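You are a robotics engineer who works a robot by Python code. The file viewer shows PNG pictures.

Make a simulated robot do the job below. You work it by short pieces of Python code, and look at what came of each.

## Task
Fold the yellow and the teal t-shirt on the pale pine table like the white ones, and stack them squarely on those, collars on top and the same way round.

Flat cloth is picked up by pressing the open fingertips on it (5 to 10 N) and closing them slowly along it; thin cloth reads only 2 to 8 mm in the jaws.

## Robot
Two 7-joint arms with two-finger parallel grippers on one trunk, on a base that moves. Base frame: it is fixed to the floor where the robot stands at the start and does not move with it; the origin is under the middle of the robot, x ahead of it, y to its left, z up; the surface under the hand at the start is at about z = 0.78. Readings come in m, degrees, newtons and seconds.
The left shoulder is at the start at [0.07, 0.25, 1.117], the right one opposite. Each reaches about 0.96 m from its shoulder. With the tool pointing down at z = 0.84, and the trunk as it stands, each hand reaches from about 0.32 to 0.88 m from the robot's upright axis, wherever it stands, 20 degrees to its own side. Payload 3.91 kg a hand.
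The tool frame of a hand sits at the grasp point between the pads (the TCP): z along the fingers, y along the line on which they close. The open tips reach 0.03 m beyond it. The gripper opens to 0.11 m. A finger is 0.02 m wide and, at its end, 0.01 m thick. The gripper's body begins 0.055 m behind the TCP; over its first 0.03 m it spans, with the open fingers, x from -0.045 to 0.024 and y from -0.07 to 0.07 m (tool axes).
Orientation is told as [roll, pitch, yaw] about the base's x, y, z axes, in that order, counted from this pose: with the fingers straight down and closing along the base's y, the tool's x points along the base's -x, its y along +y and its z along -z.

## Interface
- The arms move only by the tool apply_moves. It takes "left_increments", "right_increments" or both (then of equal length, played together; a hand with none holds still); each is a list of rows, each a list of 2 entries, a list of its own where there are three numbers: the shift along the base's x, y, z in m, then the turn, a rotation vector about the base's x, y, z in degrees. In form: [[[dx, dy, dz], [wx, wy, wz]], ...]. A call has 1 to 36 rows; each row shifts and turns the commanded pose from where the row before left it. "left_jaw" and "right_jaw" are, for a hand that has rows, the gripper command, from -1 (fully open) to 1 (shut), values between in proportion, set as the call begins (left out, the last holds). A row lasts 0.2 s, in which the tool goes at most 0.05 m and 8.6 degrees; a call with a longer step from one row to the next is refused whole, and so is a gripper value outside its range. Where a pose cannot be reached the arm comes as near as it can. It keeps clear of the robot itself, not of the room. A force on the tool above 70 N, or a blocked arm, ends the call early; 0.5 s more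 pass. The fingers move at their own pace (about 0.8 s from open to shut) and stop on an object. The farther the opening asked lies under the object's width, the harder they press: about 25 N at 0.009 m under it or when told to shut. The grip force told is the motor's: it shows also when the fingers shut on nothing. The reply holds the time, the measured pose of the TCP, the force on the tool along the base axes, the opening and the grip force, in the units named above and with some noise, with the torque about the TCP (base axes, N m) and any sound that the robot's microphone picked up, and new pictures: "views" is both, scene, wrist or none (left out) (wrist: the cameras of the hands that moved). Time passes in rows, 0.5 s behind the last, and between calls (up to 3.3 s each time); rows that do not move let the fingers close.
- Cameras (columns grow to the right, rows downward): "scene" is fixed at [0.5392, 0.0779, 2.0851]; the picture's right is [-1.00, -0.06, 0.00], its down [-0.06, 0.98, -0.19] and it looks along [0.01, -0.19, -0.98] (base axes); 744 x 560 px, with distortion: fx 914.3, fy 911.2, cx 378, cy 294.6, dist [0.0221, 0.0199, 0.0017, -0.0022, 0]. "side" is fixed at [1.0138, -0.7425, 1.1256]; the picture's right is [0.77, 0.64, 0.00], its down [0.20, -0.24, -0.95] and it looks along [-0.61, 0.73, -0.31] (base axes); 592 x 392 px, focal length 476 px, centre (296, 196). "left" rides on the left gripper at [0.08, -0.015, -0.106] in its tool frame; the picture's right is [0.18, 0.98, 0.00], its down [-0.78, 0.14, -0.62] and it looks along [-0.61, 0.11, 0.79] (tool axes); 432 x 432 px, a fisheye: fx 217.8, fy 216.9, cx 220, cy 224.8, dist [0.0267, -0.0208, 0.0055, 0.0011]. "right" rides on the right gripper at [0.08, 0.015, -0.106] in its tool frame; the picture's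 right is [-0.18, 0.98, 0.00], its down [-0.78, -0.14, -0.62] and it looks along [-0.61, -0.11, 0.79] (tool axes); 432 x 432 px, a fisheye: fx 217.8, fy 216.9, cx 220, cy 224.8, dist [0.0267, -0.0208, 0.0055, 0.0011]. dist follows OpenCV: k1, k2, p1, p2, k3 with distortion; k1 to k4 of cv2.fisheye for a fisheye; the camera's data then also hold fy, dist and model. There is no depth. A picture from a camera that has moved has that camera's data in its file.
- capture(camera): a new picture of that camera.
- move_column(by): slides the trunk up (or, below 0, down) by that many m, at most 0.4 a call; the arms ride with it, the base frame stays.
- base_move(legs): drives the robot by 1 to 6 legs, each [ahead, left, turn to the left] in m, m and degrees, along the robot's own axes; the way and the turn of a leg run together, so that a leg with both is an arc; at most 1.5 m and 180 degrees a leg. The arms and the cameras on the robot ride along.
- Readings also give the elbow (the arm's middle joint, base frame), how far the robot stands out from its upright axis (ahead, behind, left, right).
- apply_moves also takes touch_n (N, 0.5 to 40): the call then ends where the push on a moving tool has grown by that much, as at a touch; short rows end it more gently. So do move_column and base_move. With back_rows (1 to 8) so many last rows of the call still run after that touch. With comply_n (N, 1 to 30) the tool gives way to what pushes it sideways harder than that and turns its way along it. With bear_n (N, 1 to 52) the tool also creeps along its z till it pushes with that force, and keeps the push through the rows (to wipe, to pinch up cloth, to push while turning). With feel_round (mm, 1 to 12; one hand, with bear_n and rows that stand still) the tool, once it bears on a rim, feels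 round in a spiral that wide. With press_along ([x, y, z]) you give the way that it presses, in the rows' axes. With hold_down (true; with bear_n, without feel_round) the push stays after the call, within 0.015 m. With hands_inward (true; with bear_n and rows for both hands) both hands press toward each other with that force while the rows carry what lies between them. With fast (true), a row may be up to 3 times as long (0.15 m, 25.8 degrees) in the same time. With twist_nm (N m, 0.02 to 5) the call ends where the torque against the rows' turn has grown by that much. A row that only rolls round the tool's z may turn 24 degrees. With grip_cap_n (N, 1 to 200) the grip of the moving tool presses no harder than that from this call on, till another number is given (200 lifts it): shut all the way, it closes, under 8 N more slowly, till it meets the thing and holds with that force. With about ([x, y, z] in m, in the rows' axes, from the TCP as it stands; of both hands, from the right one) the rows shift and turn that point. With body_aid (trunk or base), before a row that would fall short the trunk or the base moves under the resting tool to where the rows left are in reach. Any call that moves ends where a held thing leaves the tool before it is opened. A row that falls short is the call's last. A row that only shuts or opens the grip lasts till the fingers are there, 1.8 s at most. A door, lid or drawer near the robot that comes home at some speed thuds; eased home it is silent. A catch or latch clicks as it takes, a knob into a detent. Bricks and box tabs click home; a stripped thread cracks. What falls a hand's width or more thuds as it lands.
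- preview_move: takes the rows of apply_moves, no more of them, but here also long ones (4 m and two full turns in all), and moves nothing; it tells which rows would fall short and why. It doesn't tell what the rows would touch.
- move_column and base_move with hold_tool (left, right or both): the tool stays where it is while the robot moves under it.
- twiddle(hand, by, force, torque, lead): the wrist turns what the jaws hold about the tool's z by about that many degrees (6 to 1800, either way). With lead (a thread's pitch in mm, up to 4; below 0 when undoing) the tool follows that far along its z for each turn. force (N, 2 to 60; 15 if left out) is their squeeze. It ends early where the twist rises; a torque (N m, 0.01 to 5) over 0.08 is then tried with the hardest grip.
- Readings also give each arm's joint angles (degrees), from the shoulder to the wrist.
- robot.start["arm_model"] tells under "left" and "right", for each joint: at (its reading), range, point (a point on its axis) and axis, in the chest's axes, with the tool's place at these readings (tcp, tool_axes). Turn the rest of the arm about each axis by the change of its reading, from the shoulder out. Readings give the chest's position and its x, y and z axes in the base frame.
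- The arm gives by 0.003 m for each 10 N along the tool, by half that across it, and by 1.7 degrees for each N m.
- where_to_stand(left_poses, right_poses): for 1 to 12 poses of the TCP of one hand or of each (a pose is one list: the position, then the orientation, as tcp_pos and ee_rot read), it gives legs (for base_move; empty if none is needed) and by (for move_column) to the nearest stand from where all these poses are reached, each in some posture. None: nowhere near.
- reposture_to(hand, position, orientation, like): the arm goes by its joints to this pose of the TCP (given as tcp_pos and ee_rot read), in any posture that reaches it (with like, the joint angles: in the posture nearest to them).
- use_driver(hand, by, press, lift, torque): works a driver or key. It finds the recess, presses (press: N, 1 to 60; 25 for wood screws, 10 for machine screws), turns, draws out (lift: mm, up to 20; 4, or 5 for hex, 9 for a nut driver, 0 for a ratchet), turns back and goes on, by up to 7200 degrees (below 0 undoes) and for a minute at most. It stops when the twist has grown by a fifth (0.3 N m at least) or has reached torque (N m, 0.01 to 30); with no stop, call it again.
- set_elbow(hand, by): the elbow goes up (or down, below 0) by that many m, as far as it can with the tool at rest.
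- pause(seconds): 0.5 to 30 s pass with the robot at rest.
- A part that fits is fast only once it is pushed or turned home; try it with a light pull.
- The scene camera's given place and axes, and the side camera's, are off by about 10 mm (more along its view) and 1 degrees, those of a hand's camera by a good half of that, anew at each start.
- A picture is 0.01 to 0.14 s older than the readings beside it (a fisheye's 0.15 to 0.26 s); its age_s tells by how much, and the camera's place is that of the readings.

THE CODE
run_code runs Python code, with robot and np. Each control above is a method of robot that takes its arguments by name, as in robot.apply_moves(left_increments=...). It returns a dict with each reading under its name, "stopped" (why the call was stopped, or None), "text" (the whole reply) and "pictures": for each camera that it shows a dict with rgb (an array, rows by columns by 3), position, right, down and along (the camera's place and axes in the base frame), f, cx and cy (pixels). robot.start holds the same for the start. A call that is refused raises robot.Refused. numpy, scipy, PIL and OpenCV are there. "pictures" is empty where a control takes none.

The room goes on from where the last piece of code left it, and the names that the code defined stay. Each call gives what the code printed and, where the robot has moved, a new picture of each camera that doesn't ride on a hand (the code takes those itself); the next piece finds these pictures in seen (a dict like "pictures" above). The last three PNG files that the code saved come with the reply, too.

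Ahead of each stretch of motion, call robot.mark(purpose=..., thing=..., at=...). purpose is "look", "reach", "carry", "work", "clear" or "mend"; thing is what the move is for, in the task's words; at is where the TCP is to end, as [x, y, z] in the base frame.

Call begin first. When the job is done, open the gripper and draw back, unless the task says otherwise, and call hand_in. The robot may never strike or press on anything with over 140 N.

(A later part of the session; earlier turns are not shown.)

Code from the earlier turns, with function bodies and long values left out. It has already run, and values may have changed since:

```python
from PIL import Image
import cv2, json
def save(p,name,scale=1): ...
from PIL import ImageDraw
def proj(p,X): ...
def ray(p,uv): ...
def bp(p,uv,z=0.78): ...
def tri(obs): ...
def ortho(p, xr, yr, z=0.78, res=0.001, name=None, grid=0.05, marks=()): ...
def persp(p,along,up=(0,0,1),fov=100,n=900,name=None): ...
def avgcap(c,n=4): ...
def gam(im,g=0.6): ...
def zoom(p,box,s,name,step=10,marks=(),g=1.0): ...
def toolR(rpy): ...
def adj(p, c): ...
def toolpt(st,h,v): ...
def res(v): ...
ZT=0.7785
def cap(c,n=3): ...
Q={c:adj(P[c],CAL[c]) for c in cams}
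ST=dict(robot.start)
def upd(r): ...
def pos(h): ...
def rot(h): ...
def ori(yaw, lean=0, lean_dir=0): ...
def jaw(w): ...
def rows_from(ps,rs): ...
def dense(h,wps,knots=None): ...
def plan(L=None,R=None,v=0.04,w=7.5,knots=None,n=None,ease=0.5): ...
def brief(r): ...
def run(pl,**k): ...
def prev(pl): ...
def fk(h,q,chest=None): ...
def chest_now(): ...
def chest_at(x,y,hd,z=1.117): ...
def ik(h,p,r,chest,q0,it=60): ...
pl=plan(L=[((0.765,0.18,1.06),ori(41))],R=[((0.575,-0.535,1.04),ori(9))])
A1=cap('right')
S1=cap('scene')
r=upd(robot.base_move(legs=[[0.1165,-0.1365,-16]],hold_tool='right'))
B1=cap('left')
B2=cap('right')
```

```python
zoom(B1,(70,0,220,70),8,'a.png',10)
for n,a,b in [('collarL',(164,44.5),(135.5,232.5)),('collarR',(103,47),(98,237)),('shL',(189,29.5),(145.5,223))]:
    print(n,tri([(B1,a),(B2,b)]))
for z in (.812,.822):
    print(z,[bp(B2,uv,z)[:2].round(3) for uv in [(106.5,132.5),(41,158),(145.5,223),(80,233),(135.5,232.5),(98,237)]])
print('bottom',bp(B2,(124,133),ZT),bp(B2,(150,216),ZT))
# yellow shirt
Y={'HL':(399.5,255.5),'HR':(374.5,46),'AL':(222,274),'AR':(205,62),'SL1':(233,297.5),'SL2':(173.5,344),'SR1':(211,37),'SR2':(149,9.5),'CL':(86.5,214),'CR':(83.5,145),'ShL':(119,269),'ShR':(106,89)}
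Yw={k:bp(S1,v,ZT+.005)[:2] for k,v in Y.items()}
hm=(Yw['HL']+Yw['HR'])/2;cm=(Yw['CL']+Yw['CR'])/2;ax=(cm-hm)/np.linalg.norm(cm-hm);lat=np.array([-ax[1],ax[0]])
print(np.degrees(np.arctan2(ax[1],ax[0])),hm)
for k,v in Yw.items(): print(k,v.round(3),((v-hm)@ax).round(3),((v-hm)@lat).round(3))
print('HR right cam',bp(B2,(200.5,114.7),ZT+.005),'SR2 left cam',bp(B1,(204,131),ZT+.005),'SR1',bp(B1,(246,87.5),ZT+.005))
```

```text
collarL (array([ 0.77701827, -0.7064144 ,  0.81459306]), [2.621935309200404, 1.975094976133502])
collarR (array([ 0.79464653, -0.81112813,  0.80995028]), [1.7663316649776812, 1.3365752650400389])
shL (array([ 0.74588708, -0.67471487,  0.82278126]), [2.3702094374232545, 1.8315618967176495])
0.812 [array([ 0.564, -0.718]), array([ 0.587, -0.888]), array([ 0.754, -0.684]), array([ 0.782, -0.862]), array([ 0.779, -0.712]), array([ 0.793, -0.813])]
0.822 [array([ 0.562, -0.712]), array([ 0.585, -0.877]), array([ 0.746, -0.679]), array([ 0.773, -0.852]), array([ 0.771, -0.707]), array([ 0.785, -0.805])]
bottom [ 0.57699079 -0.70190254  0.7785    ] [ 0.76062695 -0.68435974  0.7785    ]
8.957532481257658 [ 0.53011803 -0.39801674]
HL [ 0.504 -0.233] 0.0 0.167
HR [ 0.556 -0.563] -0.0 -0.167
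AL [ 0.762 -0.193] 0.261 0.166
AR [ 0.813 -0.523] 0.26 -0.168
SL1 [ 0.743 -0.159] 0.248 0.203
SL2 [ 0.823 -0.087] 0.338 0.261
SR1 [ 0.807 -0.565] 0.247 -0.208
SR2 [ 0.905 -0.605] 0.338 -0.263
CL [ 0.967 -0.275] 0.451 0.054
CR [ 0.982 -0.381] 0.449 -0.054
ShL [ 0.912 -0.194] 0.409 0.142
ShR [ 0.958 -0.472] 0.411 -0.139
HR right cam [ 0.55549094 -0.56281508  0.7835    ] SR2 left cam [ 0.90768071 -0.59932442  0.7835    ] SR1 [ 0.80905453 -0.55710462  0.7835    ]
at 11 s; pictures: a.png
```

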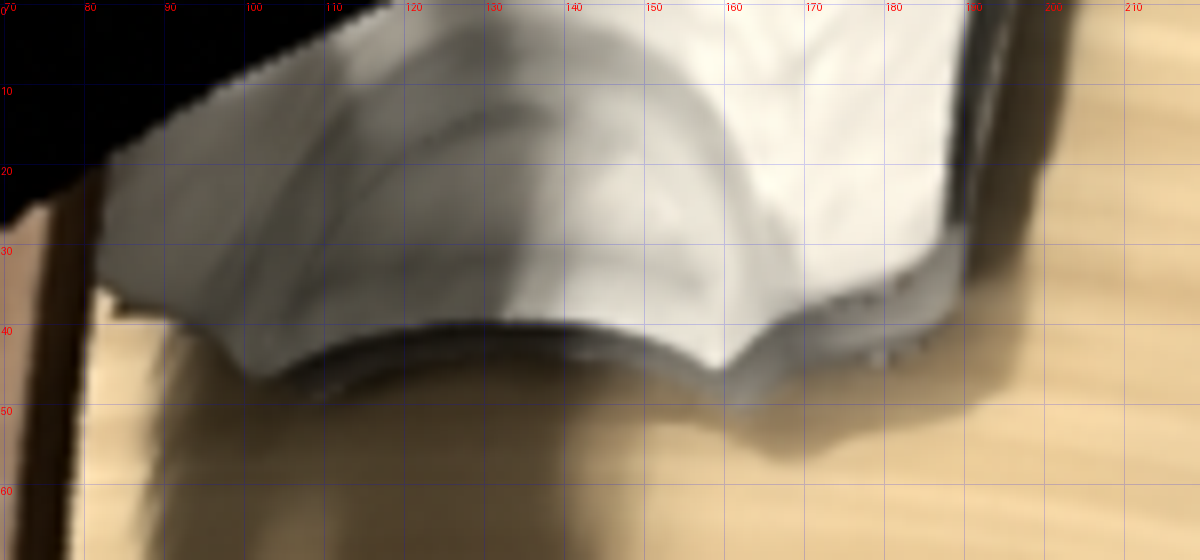

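```python
STACK=dict(c=np.array([0.680,-0.782]),ang=9.0,top=0.817,near=np.array([0.5745,-0.7995]))
class Fr:
    def __init__(s,o,ang): s.o=np.array(o,float);s.ang=ang;a=np.radians(ang);s.ax=np.array([np.cos(a),np.sin(a)]);s.lat=np.array([-s.ax[1],s.ax[0]])
    def w(s,a,l,z): return np.r_[s.o+a*s.ax+l*s.lat,z]
    def f(s,p): d=np.array(p[:2])-s.o;return np.array([d@s.ax,d@s.lat])
FY=Fr(hm,8.96)
def tip2tcp(p,r): return np.array(p)+r.apply([0,0,0.03])
def tip(h): return pos(h)-rot(h).apply([0,0,0.03])
def still(n,hs=('left','right')): return {h+'_increments':[[[0,0,0],[0,0,0]]]*n for h in hs}
gl=FY.w(0.326,-0.228,ZT+.03+.014);gr=FY.w(0.022,-0.145,ZT+.03+.014)
robot.mark(purpose='reach',thing='yellow t-shirt',at=gl.tolist())
pl=plan(L=[(gl,ori(9))],R=[(gr,ori(9))],ease=.8);prev(pl)
r=run(pl,left_jaw=jaw(.04),right_jaw=jaw(.04))
r=run(still(5),bear_n=7)
a=cap('left');b=cap('right')
Image.fromarray(np.hstack([a['rgb'],b['rgb']])).resize((1728,864),Image.LANCZOS).save('a.png')
```

```text
9 rows: every row is in reach
t=14.3 stopped=None
 left p=[0.8865, -0.5728, 0.8229] r=[0.0, -0.3, 9.0] F=[0.2, 0.5, 0.3] w=0.0398 g=0.1 elb=[0.7289, -0.243, 1.098]
 right p=[0.5727, -0.5391, 0.8229] r=[-0.1, 0.2, 8.9] F=[-0.2, 0.7, 0.5] w=0.0402 g=0.1 elb=[0.3771, -0.833, 1.126]
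 | left joints allow a turn about the tool's z of: [240.0, -90.0] / right joints allow a turn about the tool's z of: [300.0, -40.0]
t=15.5 stopped=None
 left p=[0.8864, -0.573, 0.8162] r=[-0.1, -0.4, 9.0] F=[-0.5, 1.5, 7.4] w=0.0398 g=0.1 elb=[0.7282, -0.2449, 1.0929]
 right p=[0.5729, -0.5389, 0.8164] r=[0.0, 0.1, 8.9] F=[0.6, -0.8, 7.6] w=0.0398 g=0.1 elb=[0.3781, -0.833, 1.1219]
 | left joints allow a turn about the tool's z of: [240.0, -90.0] / right joints allow a turn about the tool's z of: [300.0, -40.0]
at 16 s; pictures: scene, side, a.png
```

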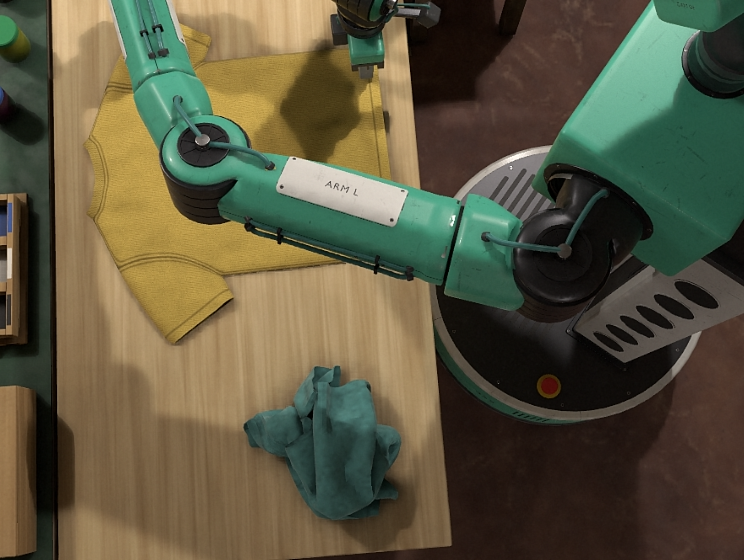

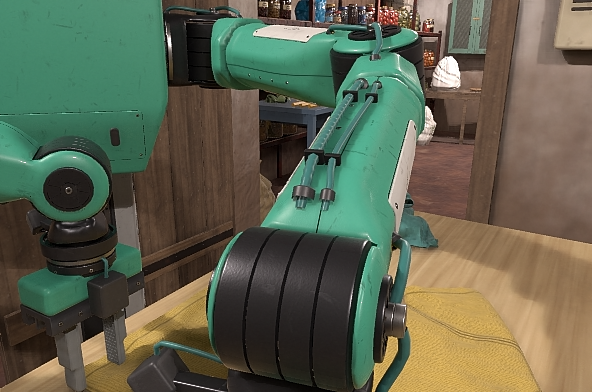

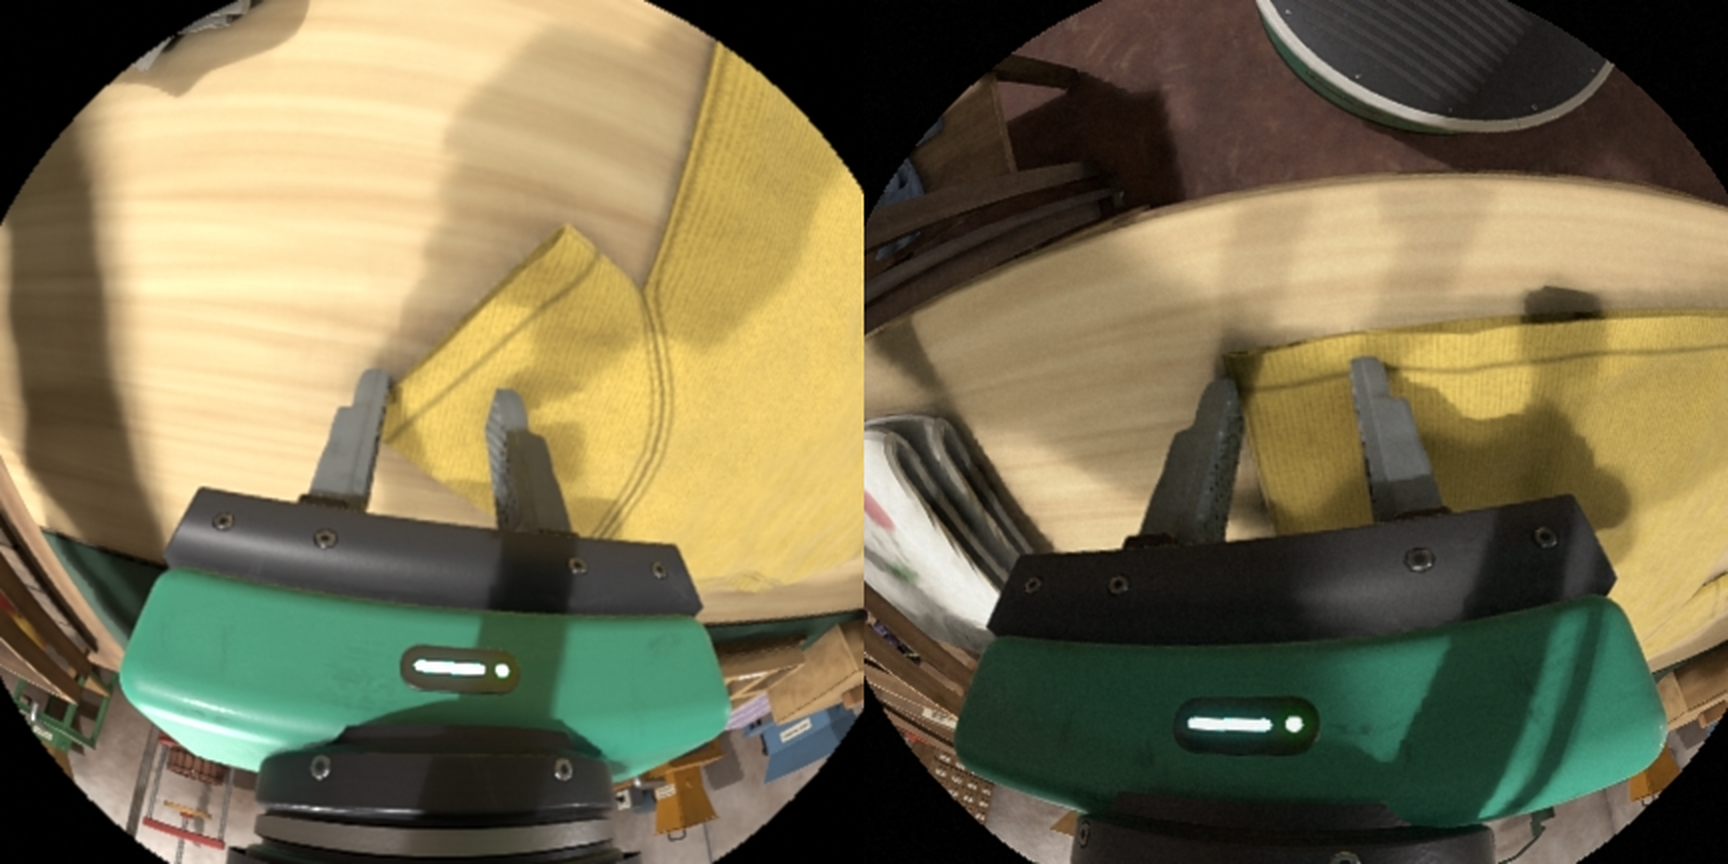

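```python
def wrists(name='a.png',n=2):
    a=cap('left',n);b=cap('right',n)
    Image.fromarray(np.hstack([a['rgb'],b['rgb']])).resize((1728,864),Image.LANCZOS).save(name);return a,b
def shift_rows(d,n,extra=1): return [[(np.array(d)/n).round(5).tolist(),[0,0,0]]]*n+[[[0,0,0],[0,0,0]]]*extra
robot.mark(purpose='work',thing='yellow t-shirt',at=(pos('left')+np.r_[FY.lat*.016,0]).tolist())
d=np.r_[FY.lat*.016,0]
r=run({'left_increments':shift_rows(d,4,2),'right_increments':shift_rows(d,4,2)},bear_n=7,left_jaw=1,right_jaw=1,grip_cap_n=25)
a,b=wrists()
```

```text
t=16.9 stopped=None
 left p=[0.8836, -0.5579, 0.8161] r=[-0.2, -0.2, 8.9] F=[0.3, -1.7, 7.2] w=0.0043 g=8.0 elb=[0.7329, -0.2259, 1.094]
 right p=[0.5704, -0.5237, 0.8163] r=[0.1, -0.1, 8.8] F=[1.4, -1.3, 6.9] w=0.0047 g=14.7 elb=[0.3852, -0.8248, 1.12]
 | left joints allow a turn about the tool's z of: [250.0, -90.0] / right joints allow a turn about the tool's z of: [300.0, -40.0]
at 17 s; pictures: scene, side, a.png
```

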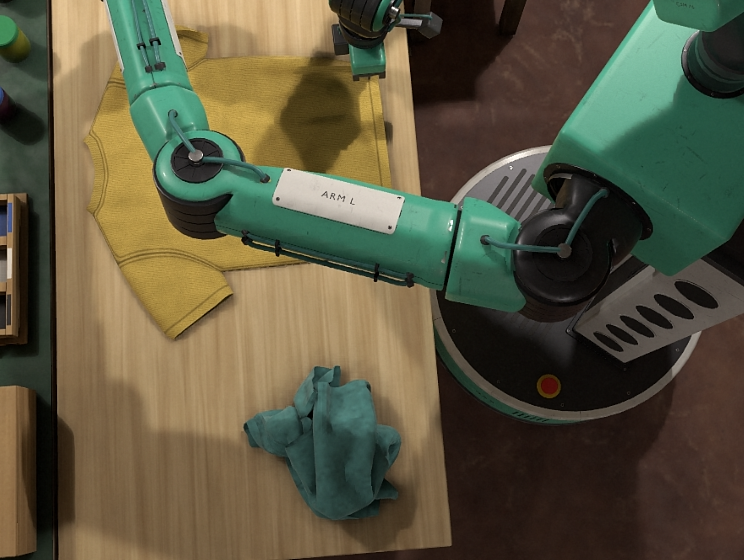

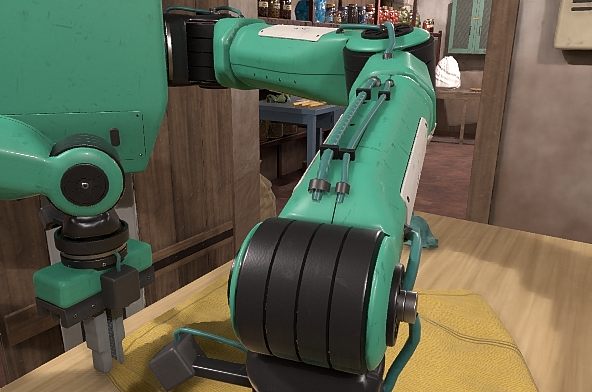

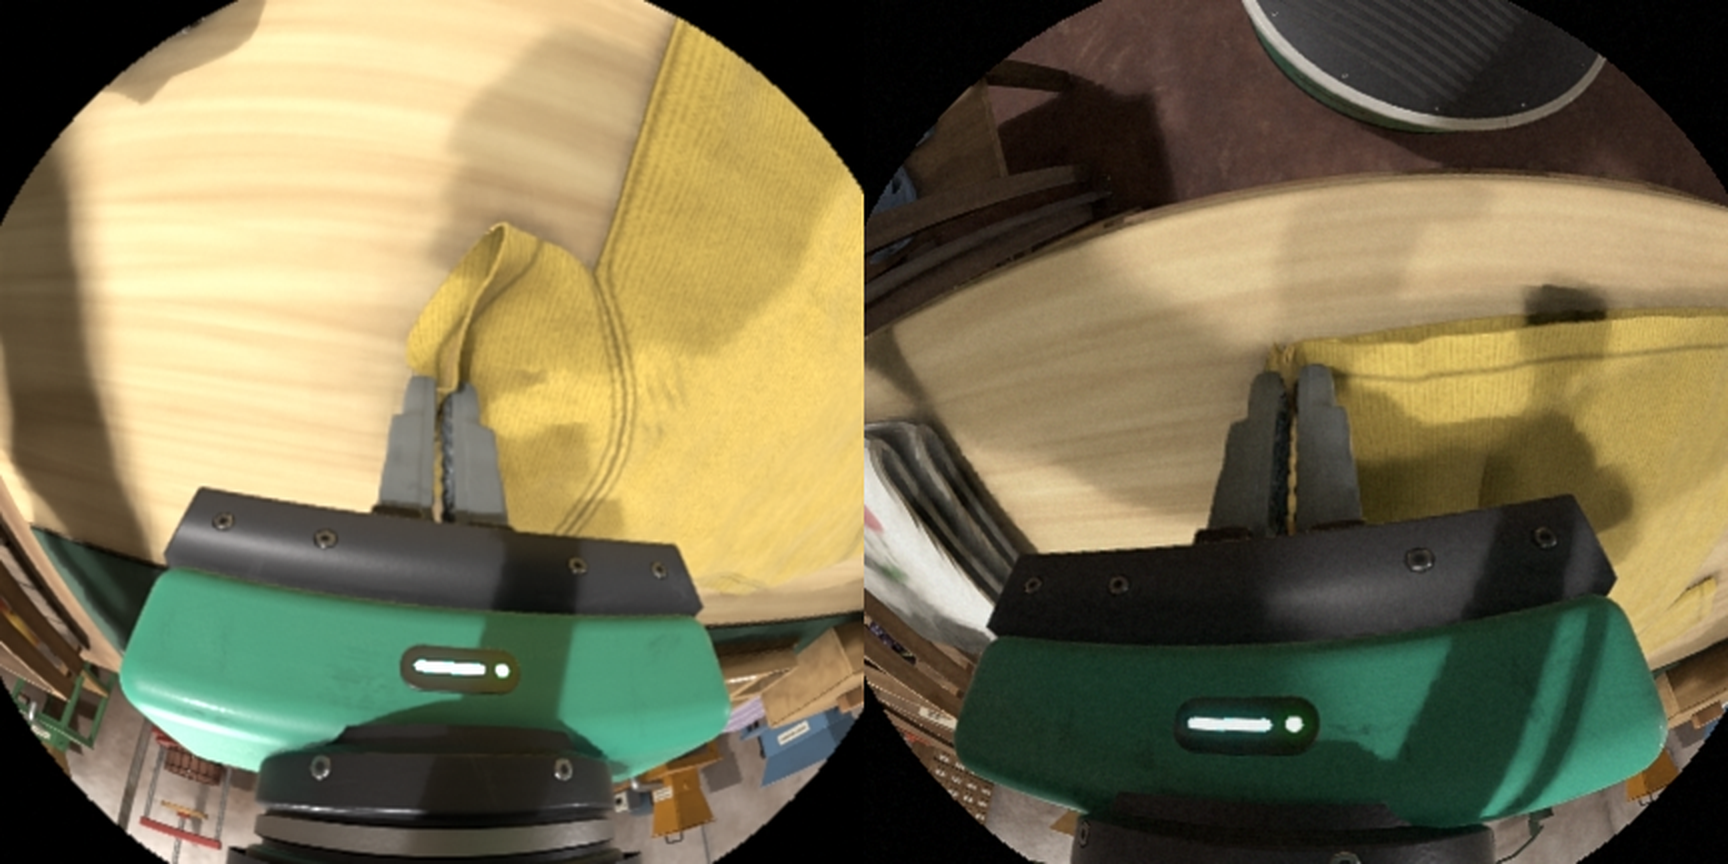

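```python
ZC=0.786  # fingertip height when pressed on one shirt
def arc(h,F,a_end,l_end,hgt,z_end,lean,yaw_end=None,n=8,frac=(0,1),start=None):
    t0=tip(h) if start is None else start;a0,l0=F.f(t0);out=[];sg=np.sign(l_end-l0);y0=F.ang
    for k in range(1,n+1):
        s=frac[0]+(frac[1]-frac[0])*k/n;ph=np.pi*s
        u=0.35*s+0.65*(1-np.cos(ph))/2
        l=l0+(l_end-l0)*u;z=t0[2]+(z_end-t0[2])*s+hgt*np.sin(ph)
        r=ori(y0 if yaw_end is None else y0+(yaw_end-y0)*s,lean*s,F.ang+90*sg)
        out.append((tip2tcp(F.w(a0+(a_end-a0)*s,l,z),r),r))
    return out
print(FY.f(tip('left')),FY.f(tip('right')))
Lw=arc('left',FY,0.329,0.024,0.088,ZC+.02,38);Rw=arc('right',FY,0.020,-0.052,0.028,ZC+.018,38)
pl=plan(L=Lw,R=Rw,knots=np.arange(9),v=.028);prev(pl)
robot.mark(purpose='work',thing='yellow t-shirt',at=Lw[-1][0].tolist())
r=run(pl)
a,b=wrists()
```

```text
[ 0.32437215 -0.2130901 ] [ 0.0202684  -0.13037109]
16 rows: every row is in reach
t=20.7 stopped=None
 left p=[0.8491, -0.3036, 0.826] r=[-37.5, 0.3, 9.2] F=[0.2, 0.5, -0.1] w=0.0039 g=7.6 elb=[0.644, 0.113, 1.0909]
 right p=[0.5552, -0.4277, 0.8253] r=[-38.1, 0.1, 9.0] F=[0.5, 0.4, 0.6] w=0.0039 g=24.9 elb=[0.469, -0.626, 1.1631]
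 | left joints allow a turn about the tool's z of: [230.0, -110.0] / right joints allow a turn about the tool's z of: [280.0, -60.0]
at 23 s; pictures: scene, side, a.png
```

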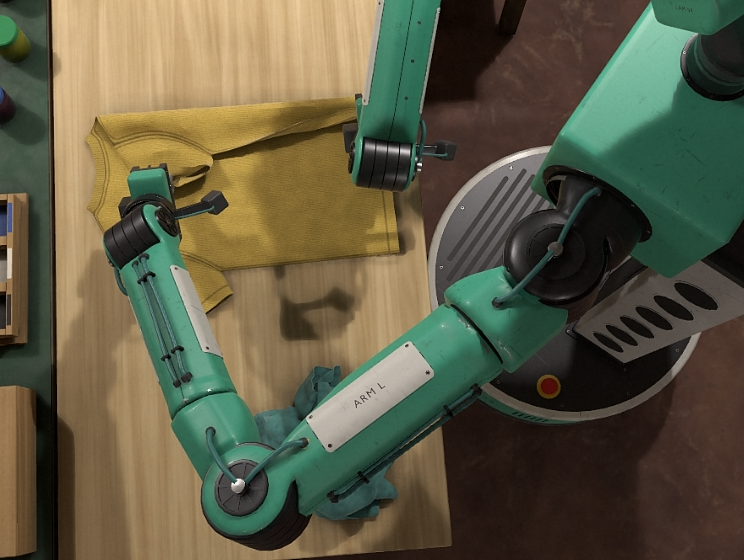

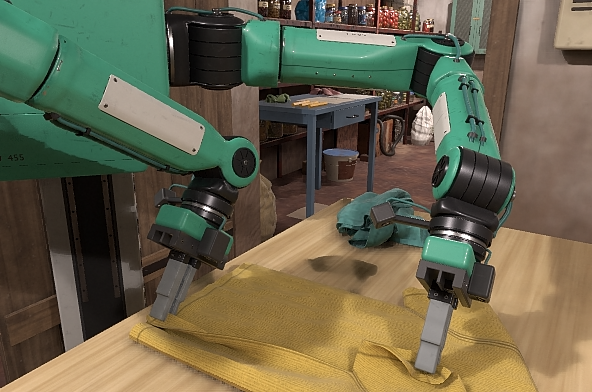

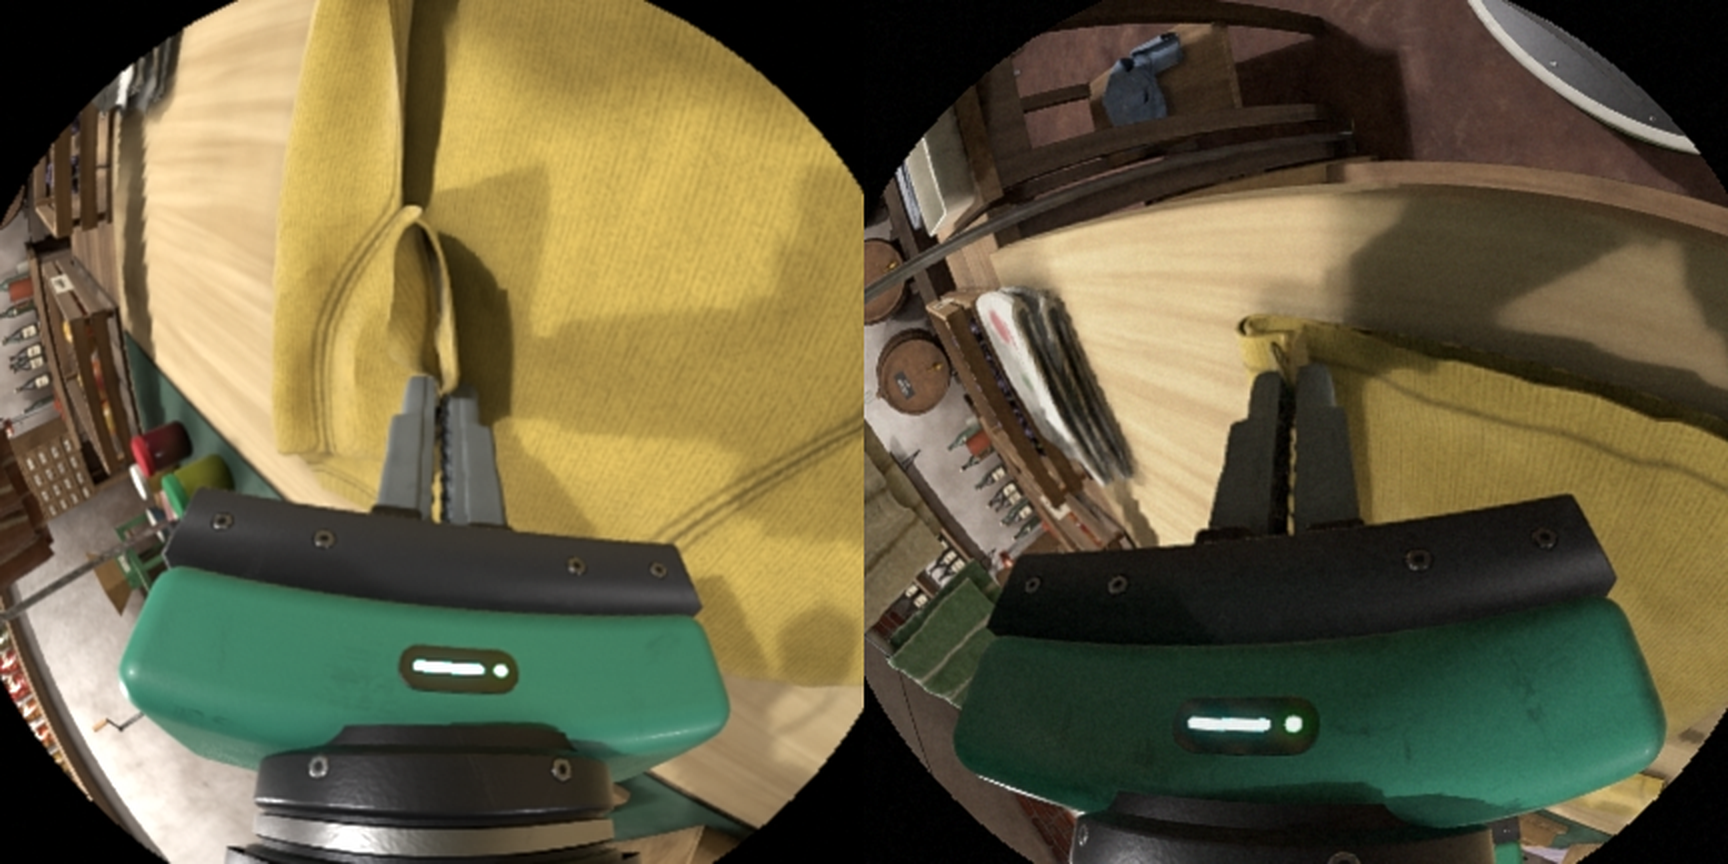

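```python
def fortho(p,F,ar,lr,z,res=0.0007,name=None,grid=0.05,marks=(),g=1.0,lines=()):
    As=np.arange(ar[1],ar[0],-res);Ls=np.arange(lr[1],lr[0],-res);Lg,Ag=np.meshgrid(Ls,As)
    XY=F.o+Ag[...,None]*F.ax+Lg[...,None]*F.lat
    uv=proj(p,np.concatenate([XY,np.full(Ag.shape+(1,),z)],-1)).astype(np.float32)
    im=cv2.remap(np.asarray(p['rgb']).astype(np.uint8),uv[...,0],uv[...,1],cv2.INTER_CUBIC)
    if g!=1: im=gam(im,g)
    I=Image.fromarray(im).convert('RGBA');O=Image.new('RGBA',I.size,(0,0,0,0));D=ImageDraw.Draw(O)
    if grid:
        for x in np.arange(np.ceil(ar[0]/grid)*grid,ar[1],grid):
            r=(ar[1]-x)/res;D.line([(0,r),(I.width,r)],fill=(0,0,255,55));D.text((2,r),'%.2f'%x,fill=(255,0,0,255))
        for y in np.arange(np.ceil(lr[0]/grid)*grid,lr[1],grid):
            c=(lr[1]-y)/res;D.line([(c,0),(c,I.height)],fill=(0,0,255,55));D.text((c+1,2),'%.2f'%y,fill=(255,0,0,255))
    for m in marks:
        c=(lr[1]-m[1])/res;r=(ar[1]-m[0])/res;D.ellipse([c-4,r-4,c+4,r+4],outline=(255,0,0,255))
    for ln in lines: D.line([((lr[1]-m[1])/res,(ar[1]-m[0])/res) for m in ln],fill=(255,0,0,200))
    I=Image.alpha_composite(I,O).convert('RGB')
    if name: I.save(name)
    return I
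s=cap('scene');fortho(s,FY,(-.08,.52),(-.3,.32),ZC+.004,name='a.png')
```

```text
at 28 s; pictures: a.png
```

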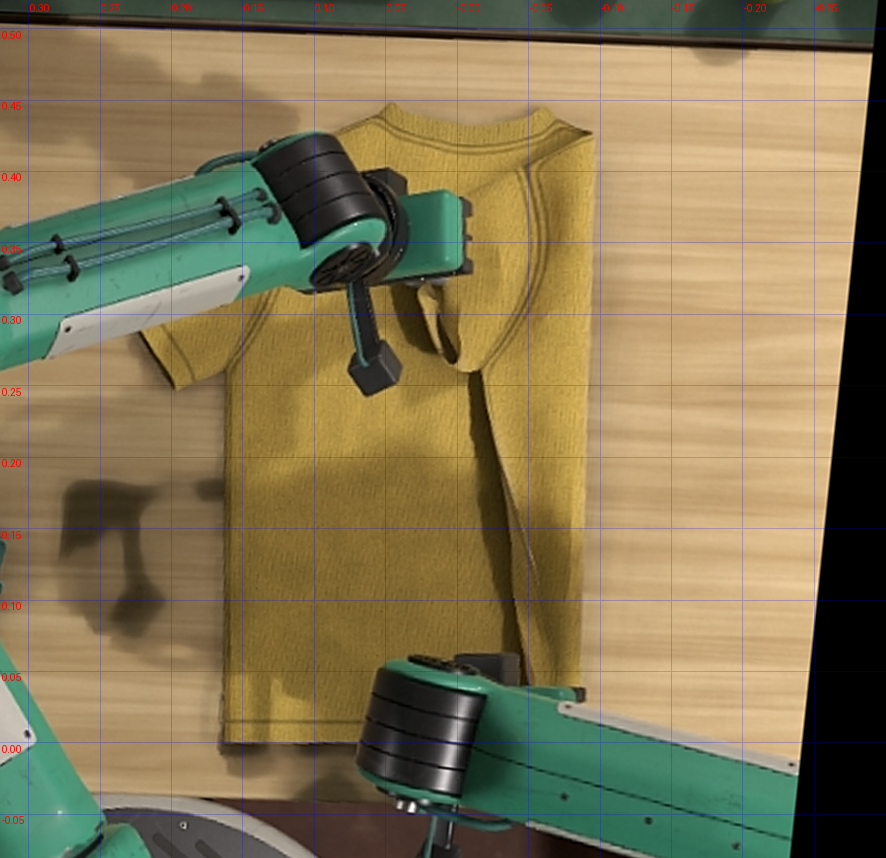

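```python
robot.mark(purpose='clear',thing='yellow t-shirt',at=(pos('left')+np.r_[FY.lat*.05,.01]).tolist())
r=run(still(1),left_jaw=jaw(.024),right_jaw=jaw(.024))
a,b=wrists()
```

```text
t=29.0 stopped=None
 left p=[0.8493, -0.3041, 0.8258] r=[-37.8, 0.2, 9.2] F=[0.0, 0.6, 0.2] w=0.0238 g=0.1 elb=[0.644, 0.113, 1.0909]
 right p=[0.5557, -0.427, 0.8256] r=[-38.1, 0.2, 9.0] F=[0.4, 0.4, 0.5] w=0.0242 g=0.0 elb=[0.469, -0.626, 1.1631]
 | left joints allow a turn about the tool's z of: [230.0, -110.0] / right joints allow a turn about the tool's z of: [280.0, -60.0]
at 29 s; pictures: scene, side, a.png
```

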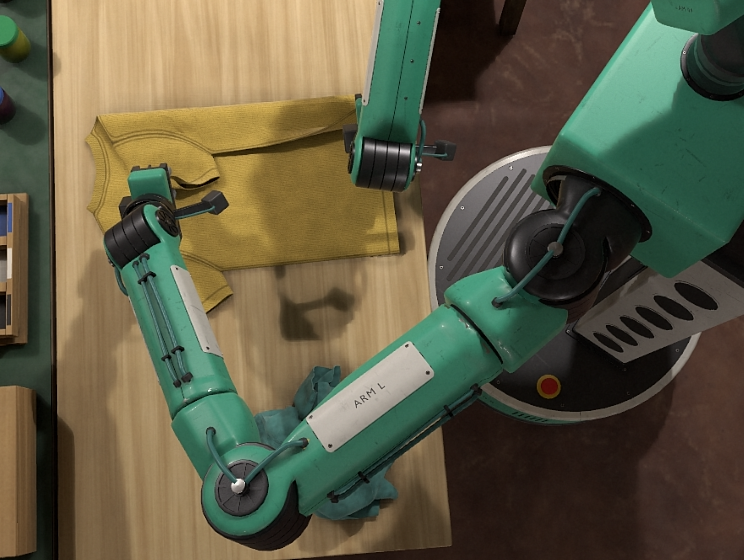

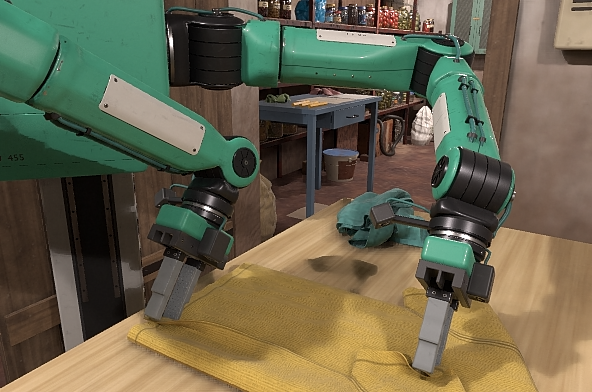

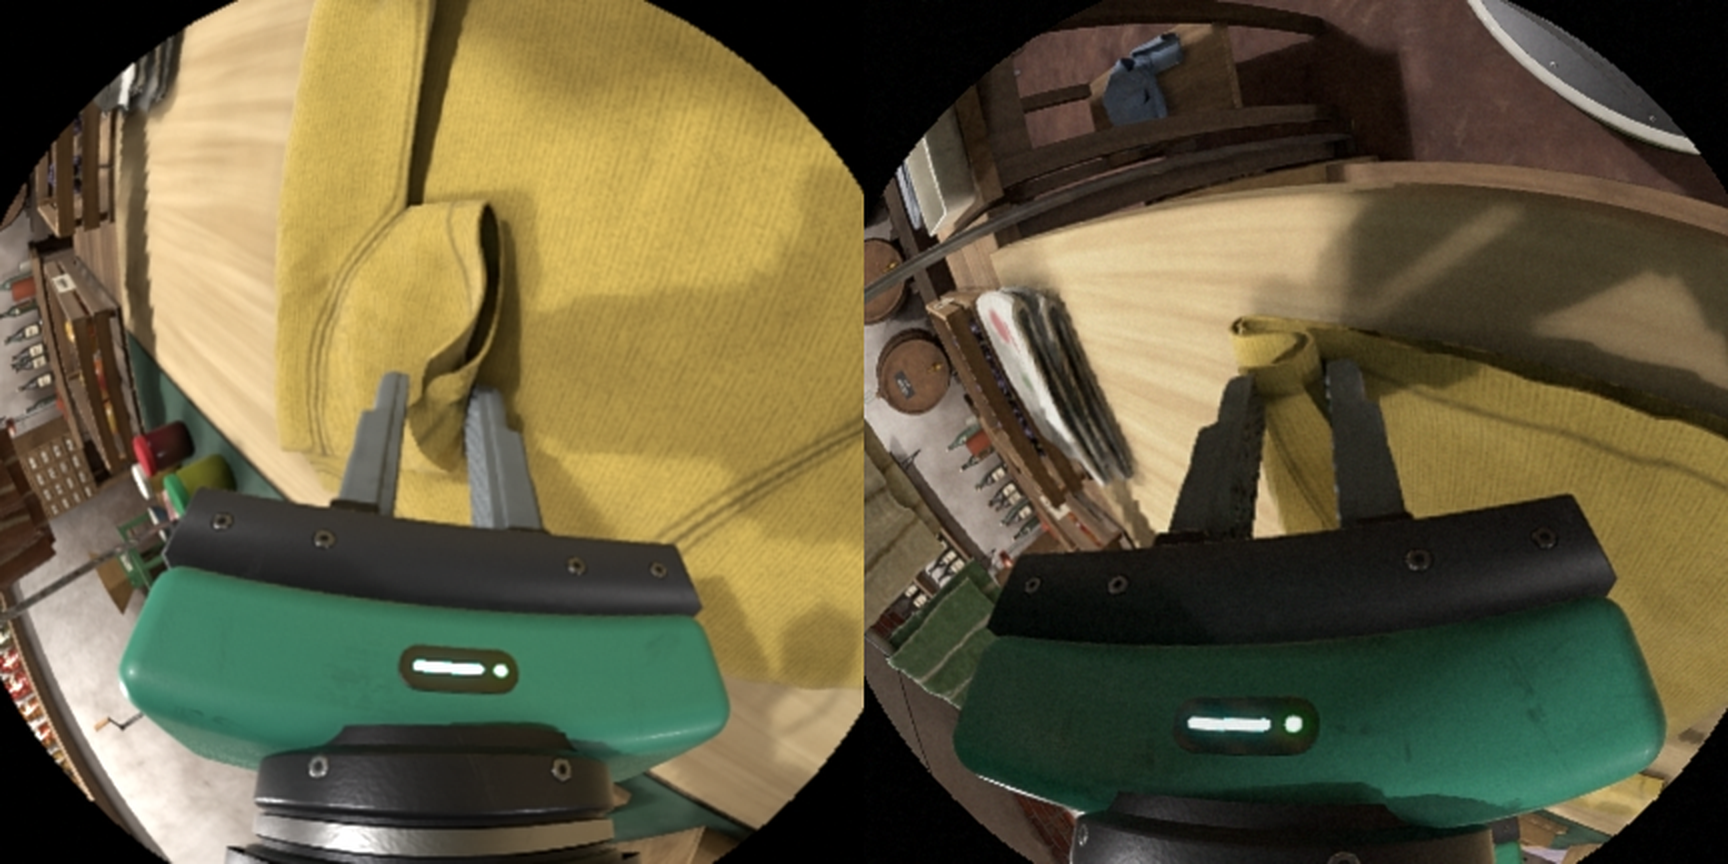

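```python
def W(F,a,l,z,yaw=None,lean=0,ldir=90):
    r=ori(F.ang if yaw is None else yaw,lean,F.ang+ldir);return (tip2tcp(F.w(a,l,z),r),r)
Lw=[W(FY,.329,.020,ZC+.022,lean=18),W(FY,.329,.026,ZC+.012,lean=0),W(FY,.329,.095,ZC+.011),W(FY,.329,.13,ZC+.04),W(FY,.326,.20,ZC+.07)]
Rw=[W(FY,.020,-.058,ZC+.024,lean=18),W(FY,.020,-.058,ZC+.013,lean=0),W(FY,.020,.012,ZC+.011),W(FY,.020,.05,ZC+.04),W(FY,.022,.13,ZC+.07)]
pl=plan(L=Lw,R=Rw,knots=[0,1,2,4,5,6.2],v=.035,ease=.2);prev(pl)
robot.mark(purpose='clear',thing='yellow t-shirt',at=Lw[-1][0].tolist())
r=run(pl,left_jaw=jaw(.05),right_jaw=jaw(.05))
a,b=wrists()
s=cap('scene');fortho(s,FY,(-.08,.52),(-.2,.32),ZC+.004,name='b.png')
```

```text
16 rows: every row is in reach
t=32.9 stopped=None
 left p=[0.821, -0.1503, 0.8855] r=[0.1, 0.2, 8.8] F=[0.4, -0.2, 0.1] w=0.0499 g=0.0 elb=[0.6069, 0.1519, 1.118]
 right p=[0.5313, -0.2675, 0.8854] r=[0.1, -0.1, 9.2] F=[0.3, 0.2, 0.0] w=0.0499 g=0.1 elb=[0.471, -0.6299, 1.1361]
 | left joints allow a turn about the tool's z of: [230.0, -100.0] / right joints allow a turn about the tool's z of: [270.0, -60.0]
at 33 s; pictures: scene, side, a.png, b.png
```

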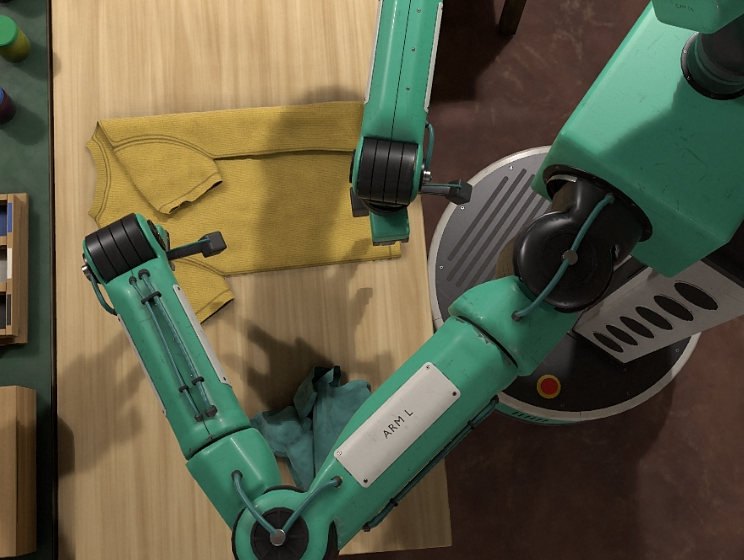

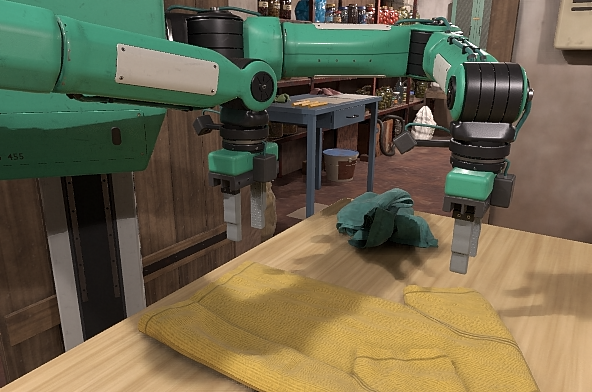

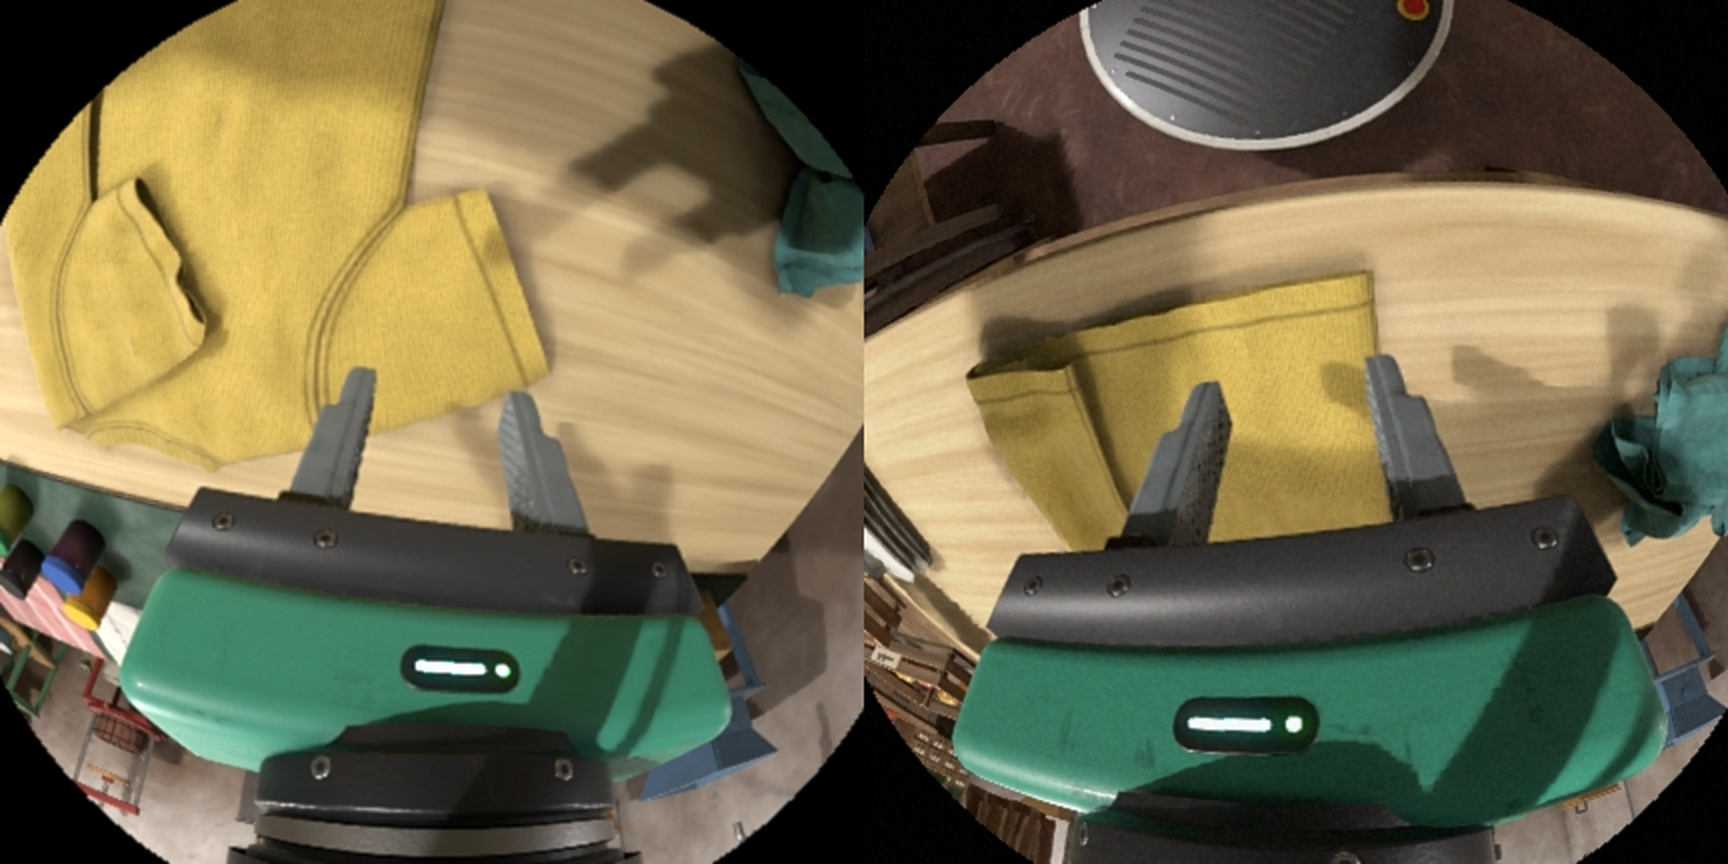

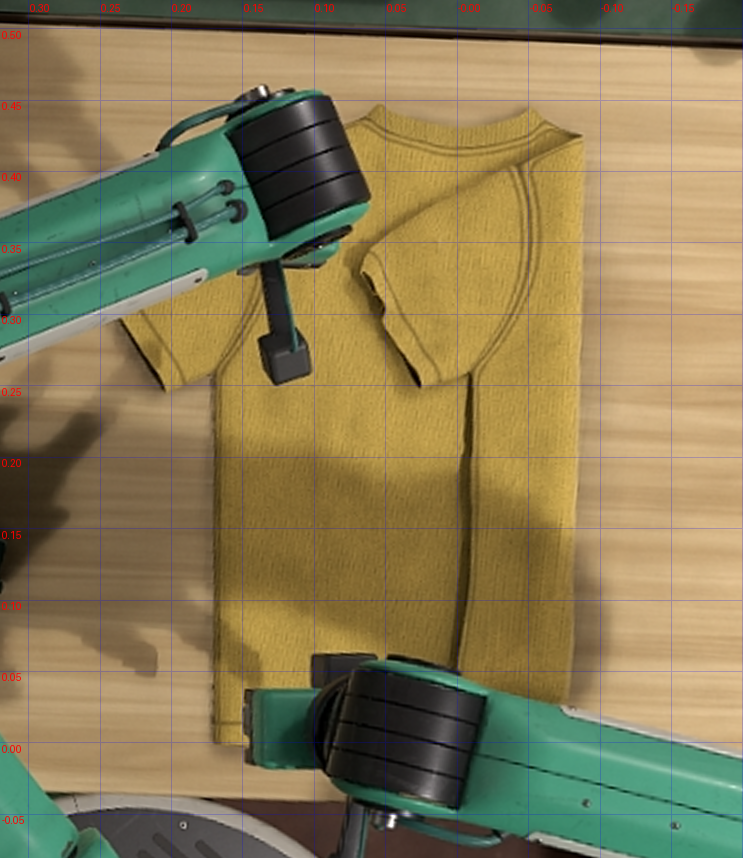

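```python
sl2=FY.f(bp(a,(275.5,187.5),ZC));sl1=FY.f(bp(a,(242.5,93.5),ZC));hl=FY.f(bp(b,(253.5,135),ZC));hr=FY.f(bp(b,(51,188),ZC+.005))
print(sl2,sl1,hl,hr)
zoom(b,(30,110,290,290),5,'b.png',0)
gl=FY.w(sl2[0]-.013,sl2[1]-.031,ZC+.03+.007);gr=FY.w(hl[0]+.02,hl[1]-.021,ZC+.03+.007)
robot.mark(purpose='reach',thing='yellow t-shirt',at=gl.tolist())
pl=plan(L=[(gl,ori(9))],R=[(gr,ori(9))],ease=.8,v=.03);prev(pl)
r=run(pl,left_jaw=jaw(.04),right_jaw=jaw(.04))
r=run(still(5),bear_n=7)
a,b=wrists()
```

```text
[0.33969205 0.26581272] [0.24824837 0.20752294] [0.00218213 0.16745342] [ 0.00652612 -0.08022173]
4 rows: every row is in reach
t=34.2 stopped=None
 left p=[0.8153, -0.1148, 0.8232] r=[-0.1, -0.2, 8.8] F=[0.3, 0.1, 0.2] w=0.0398 g=0.0 elb=[0.5889, 0.1659, 1.109]
 right p=[0.5293, -0.2485, 0.8233] r=[-0.1, 0.3, 8.6] F=[0.1, 0.8, 0.3] w=0.0402 g=0.1 elb=[0.471, -0.6109, 1.0749]
 | left joints allow a turn about the tool's z of: [230.0, -100.0] / right joints allow a turn about the tool's z of: [260.0, -60.0]
t=35.5 stopped=None
 left p=[0.8153, -0.1149, 0.8163] r=[-0.1, -0.2, 8.8] F=[0.2, 0.9, 7.3] w=0.0398 g=0.0 elb=[0.5908, 0.1651, 1.109]
 right p=[0.5289, -0.2486, 0.8154] r=[-0.2, 0.2, 8.6] F=[0.9, -0.7, 8.4] w=0.0402 g=0.7 elb=[0.4709, -0.609, 1.0712]
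 | left joints allow a turn about the tool's z of: [230.0, -100.0] / right joints allow a turn about the tool's z of: [230.0, -60.0]
at 36 s; pictures: scene, side, b.png, a.png
```

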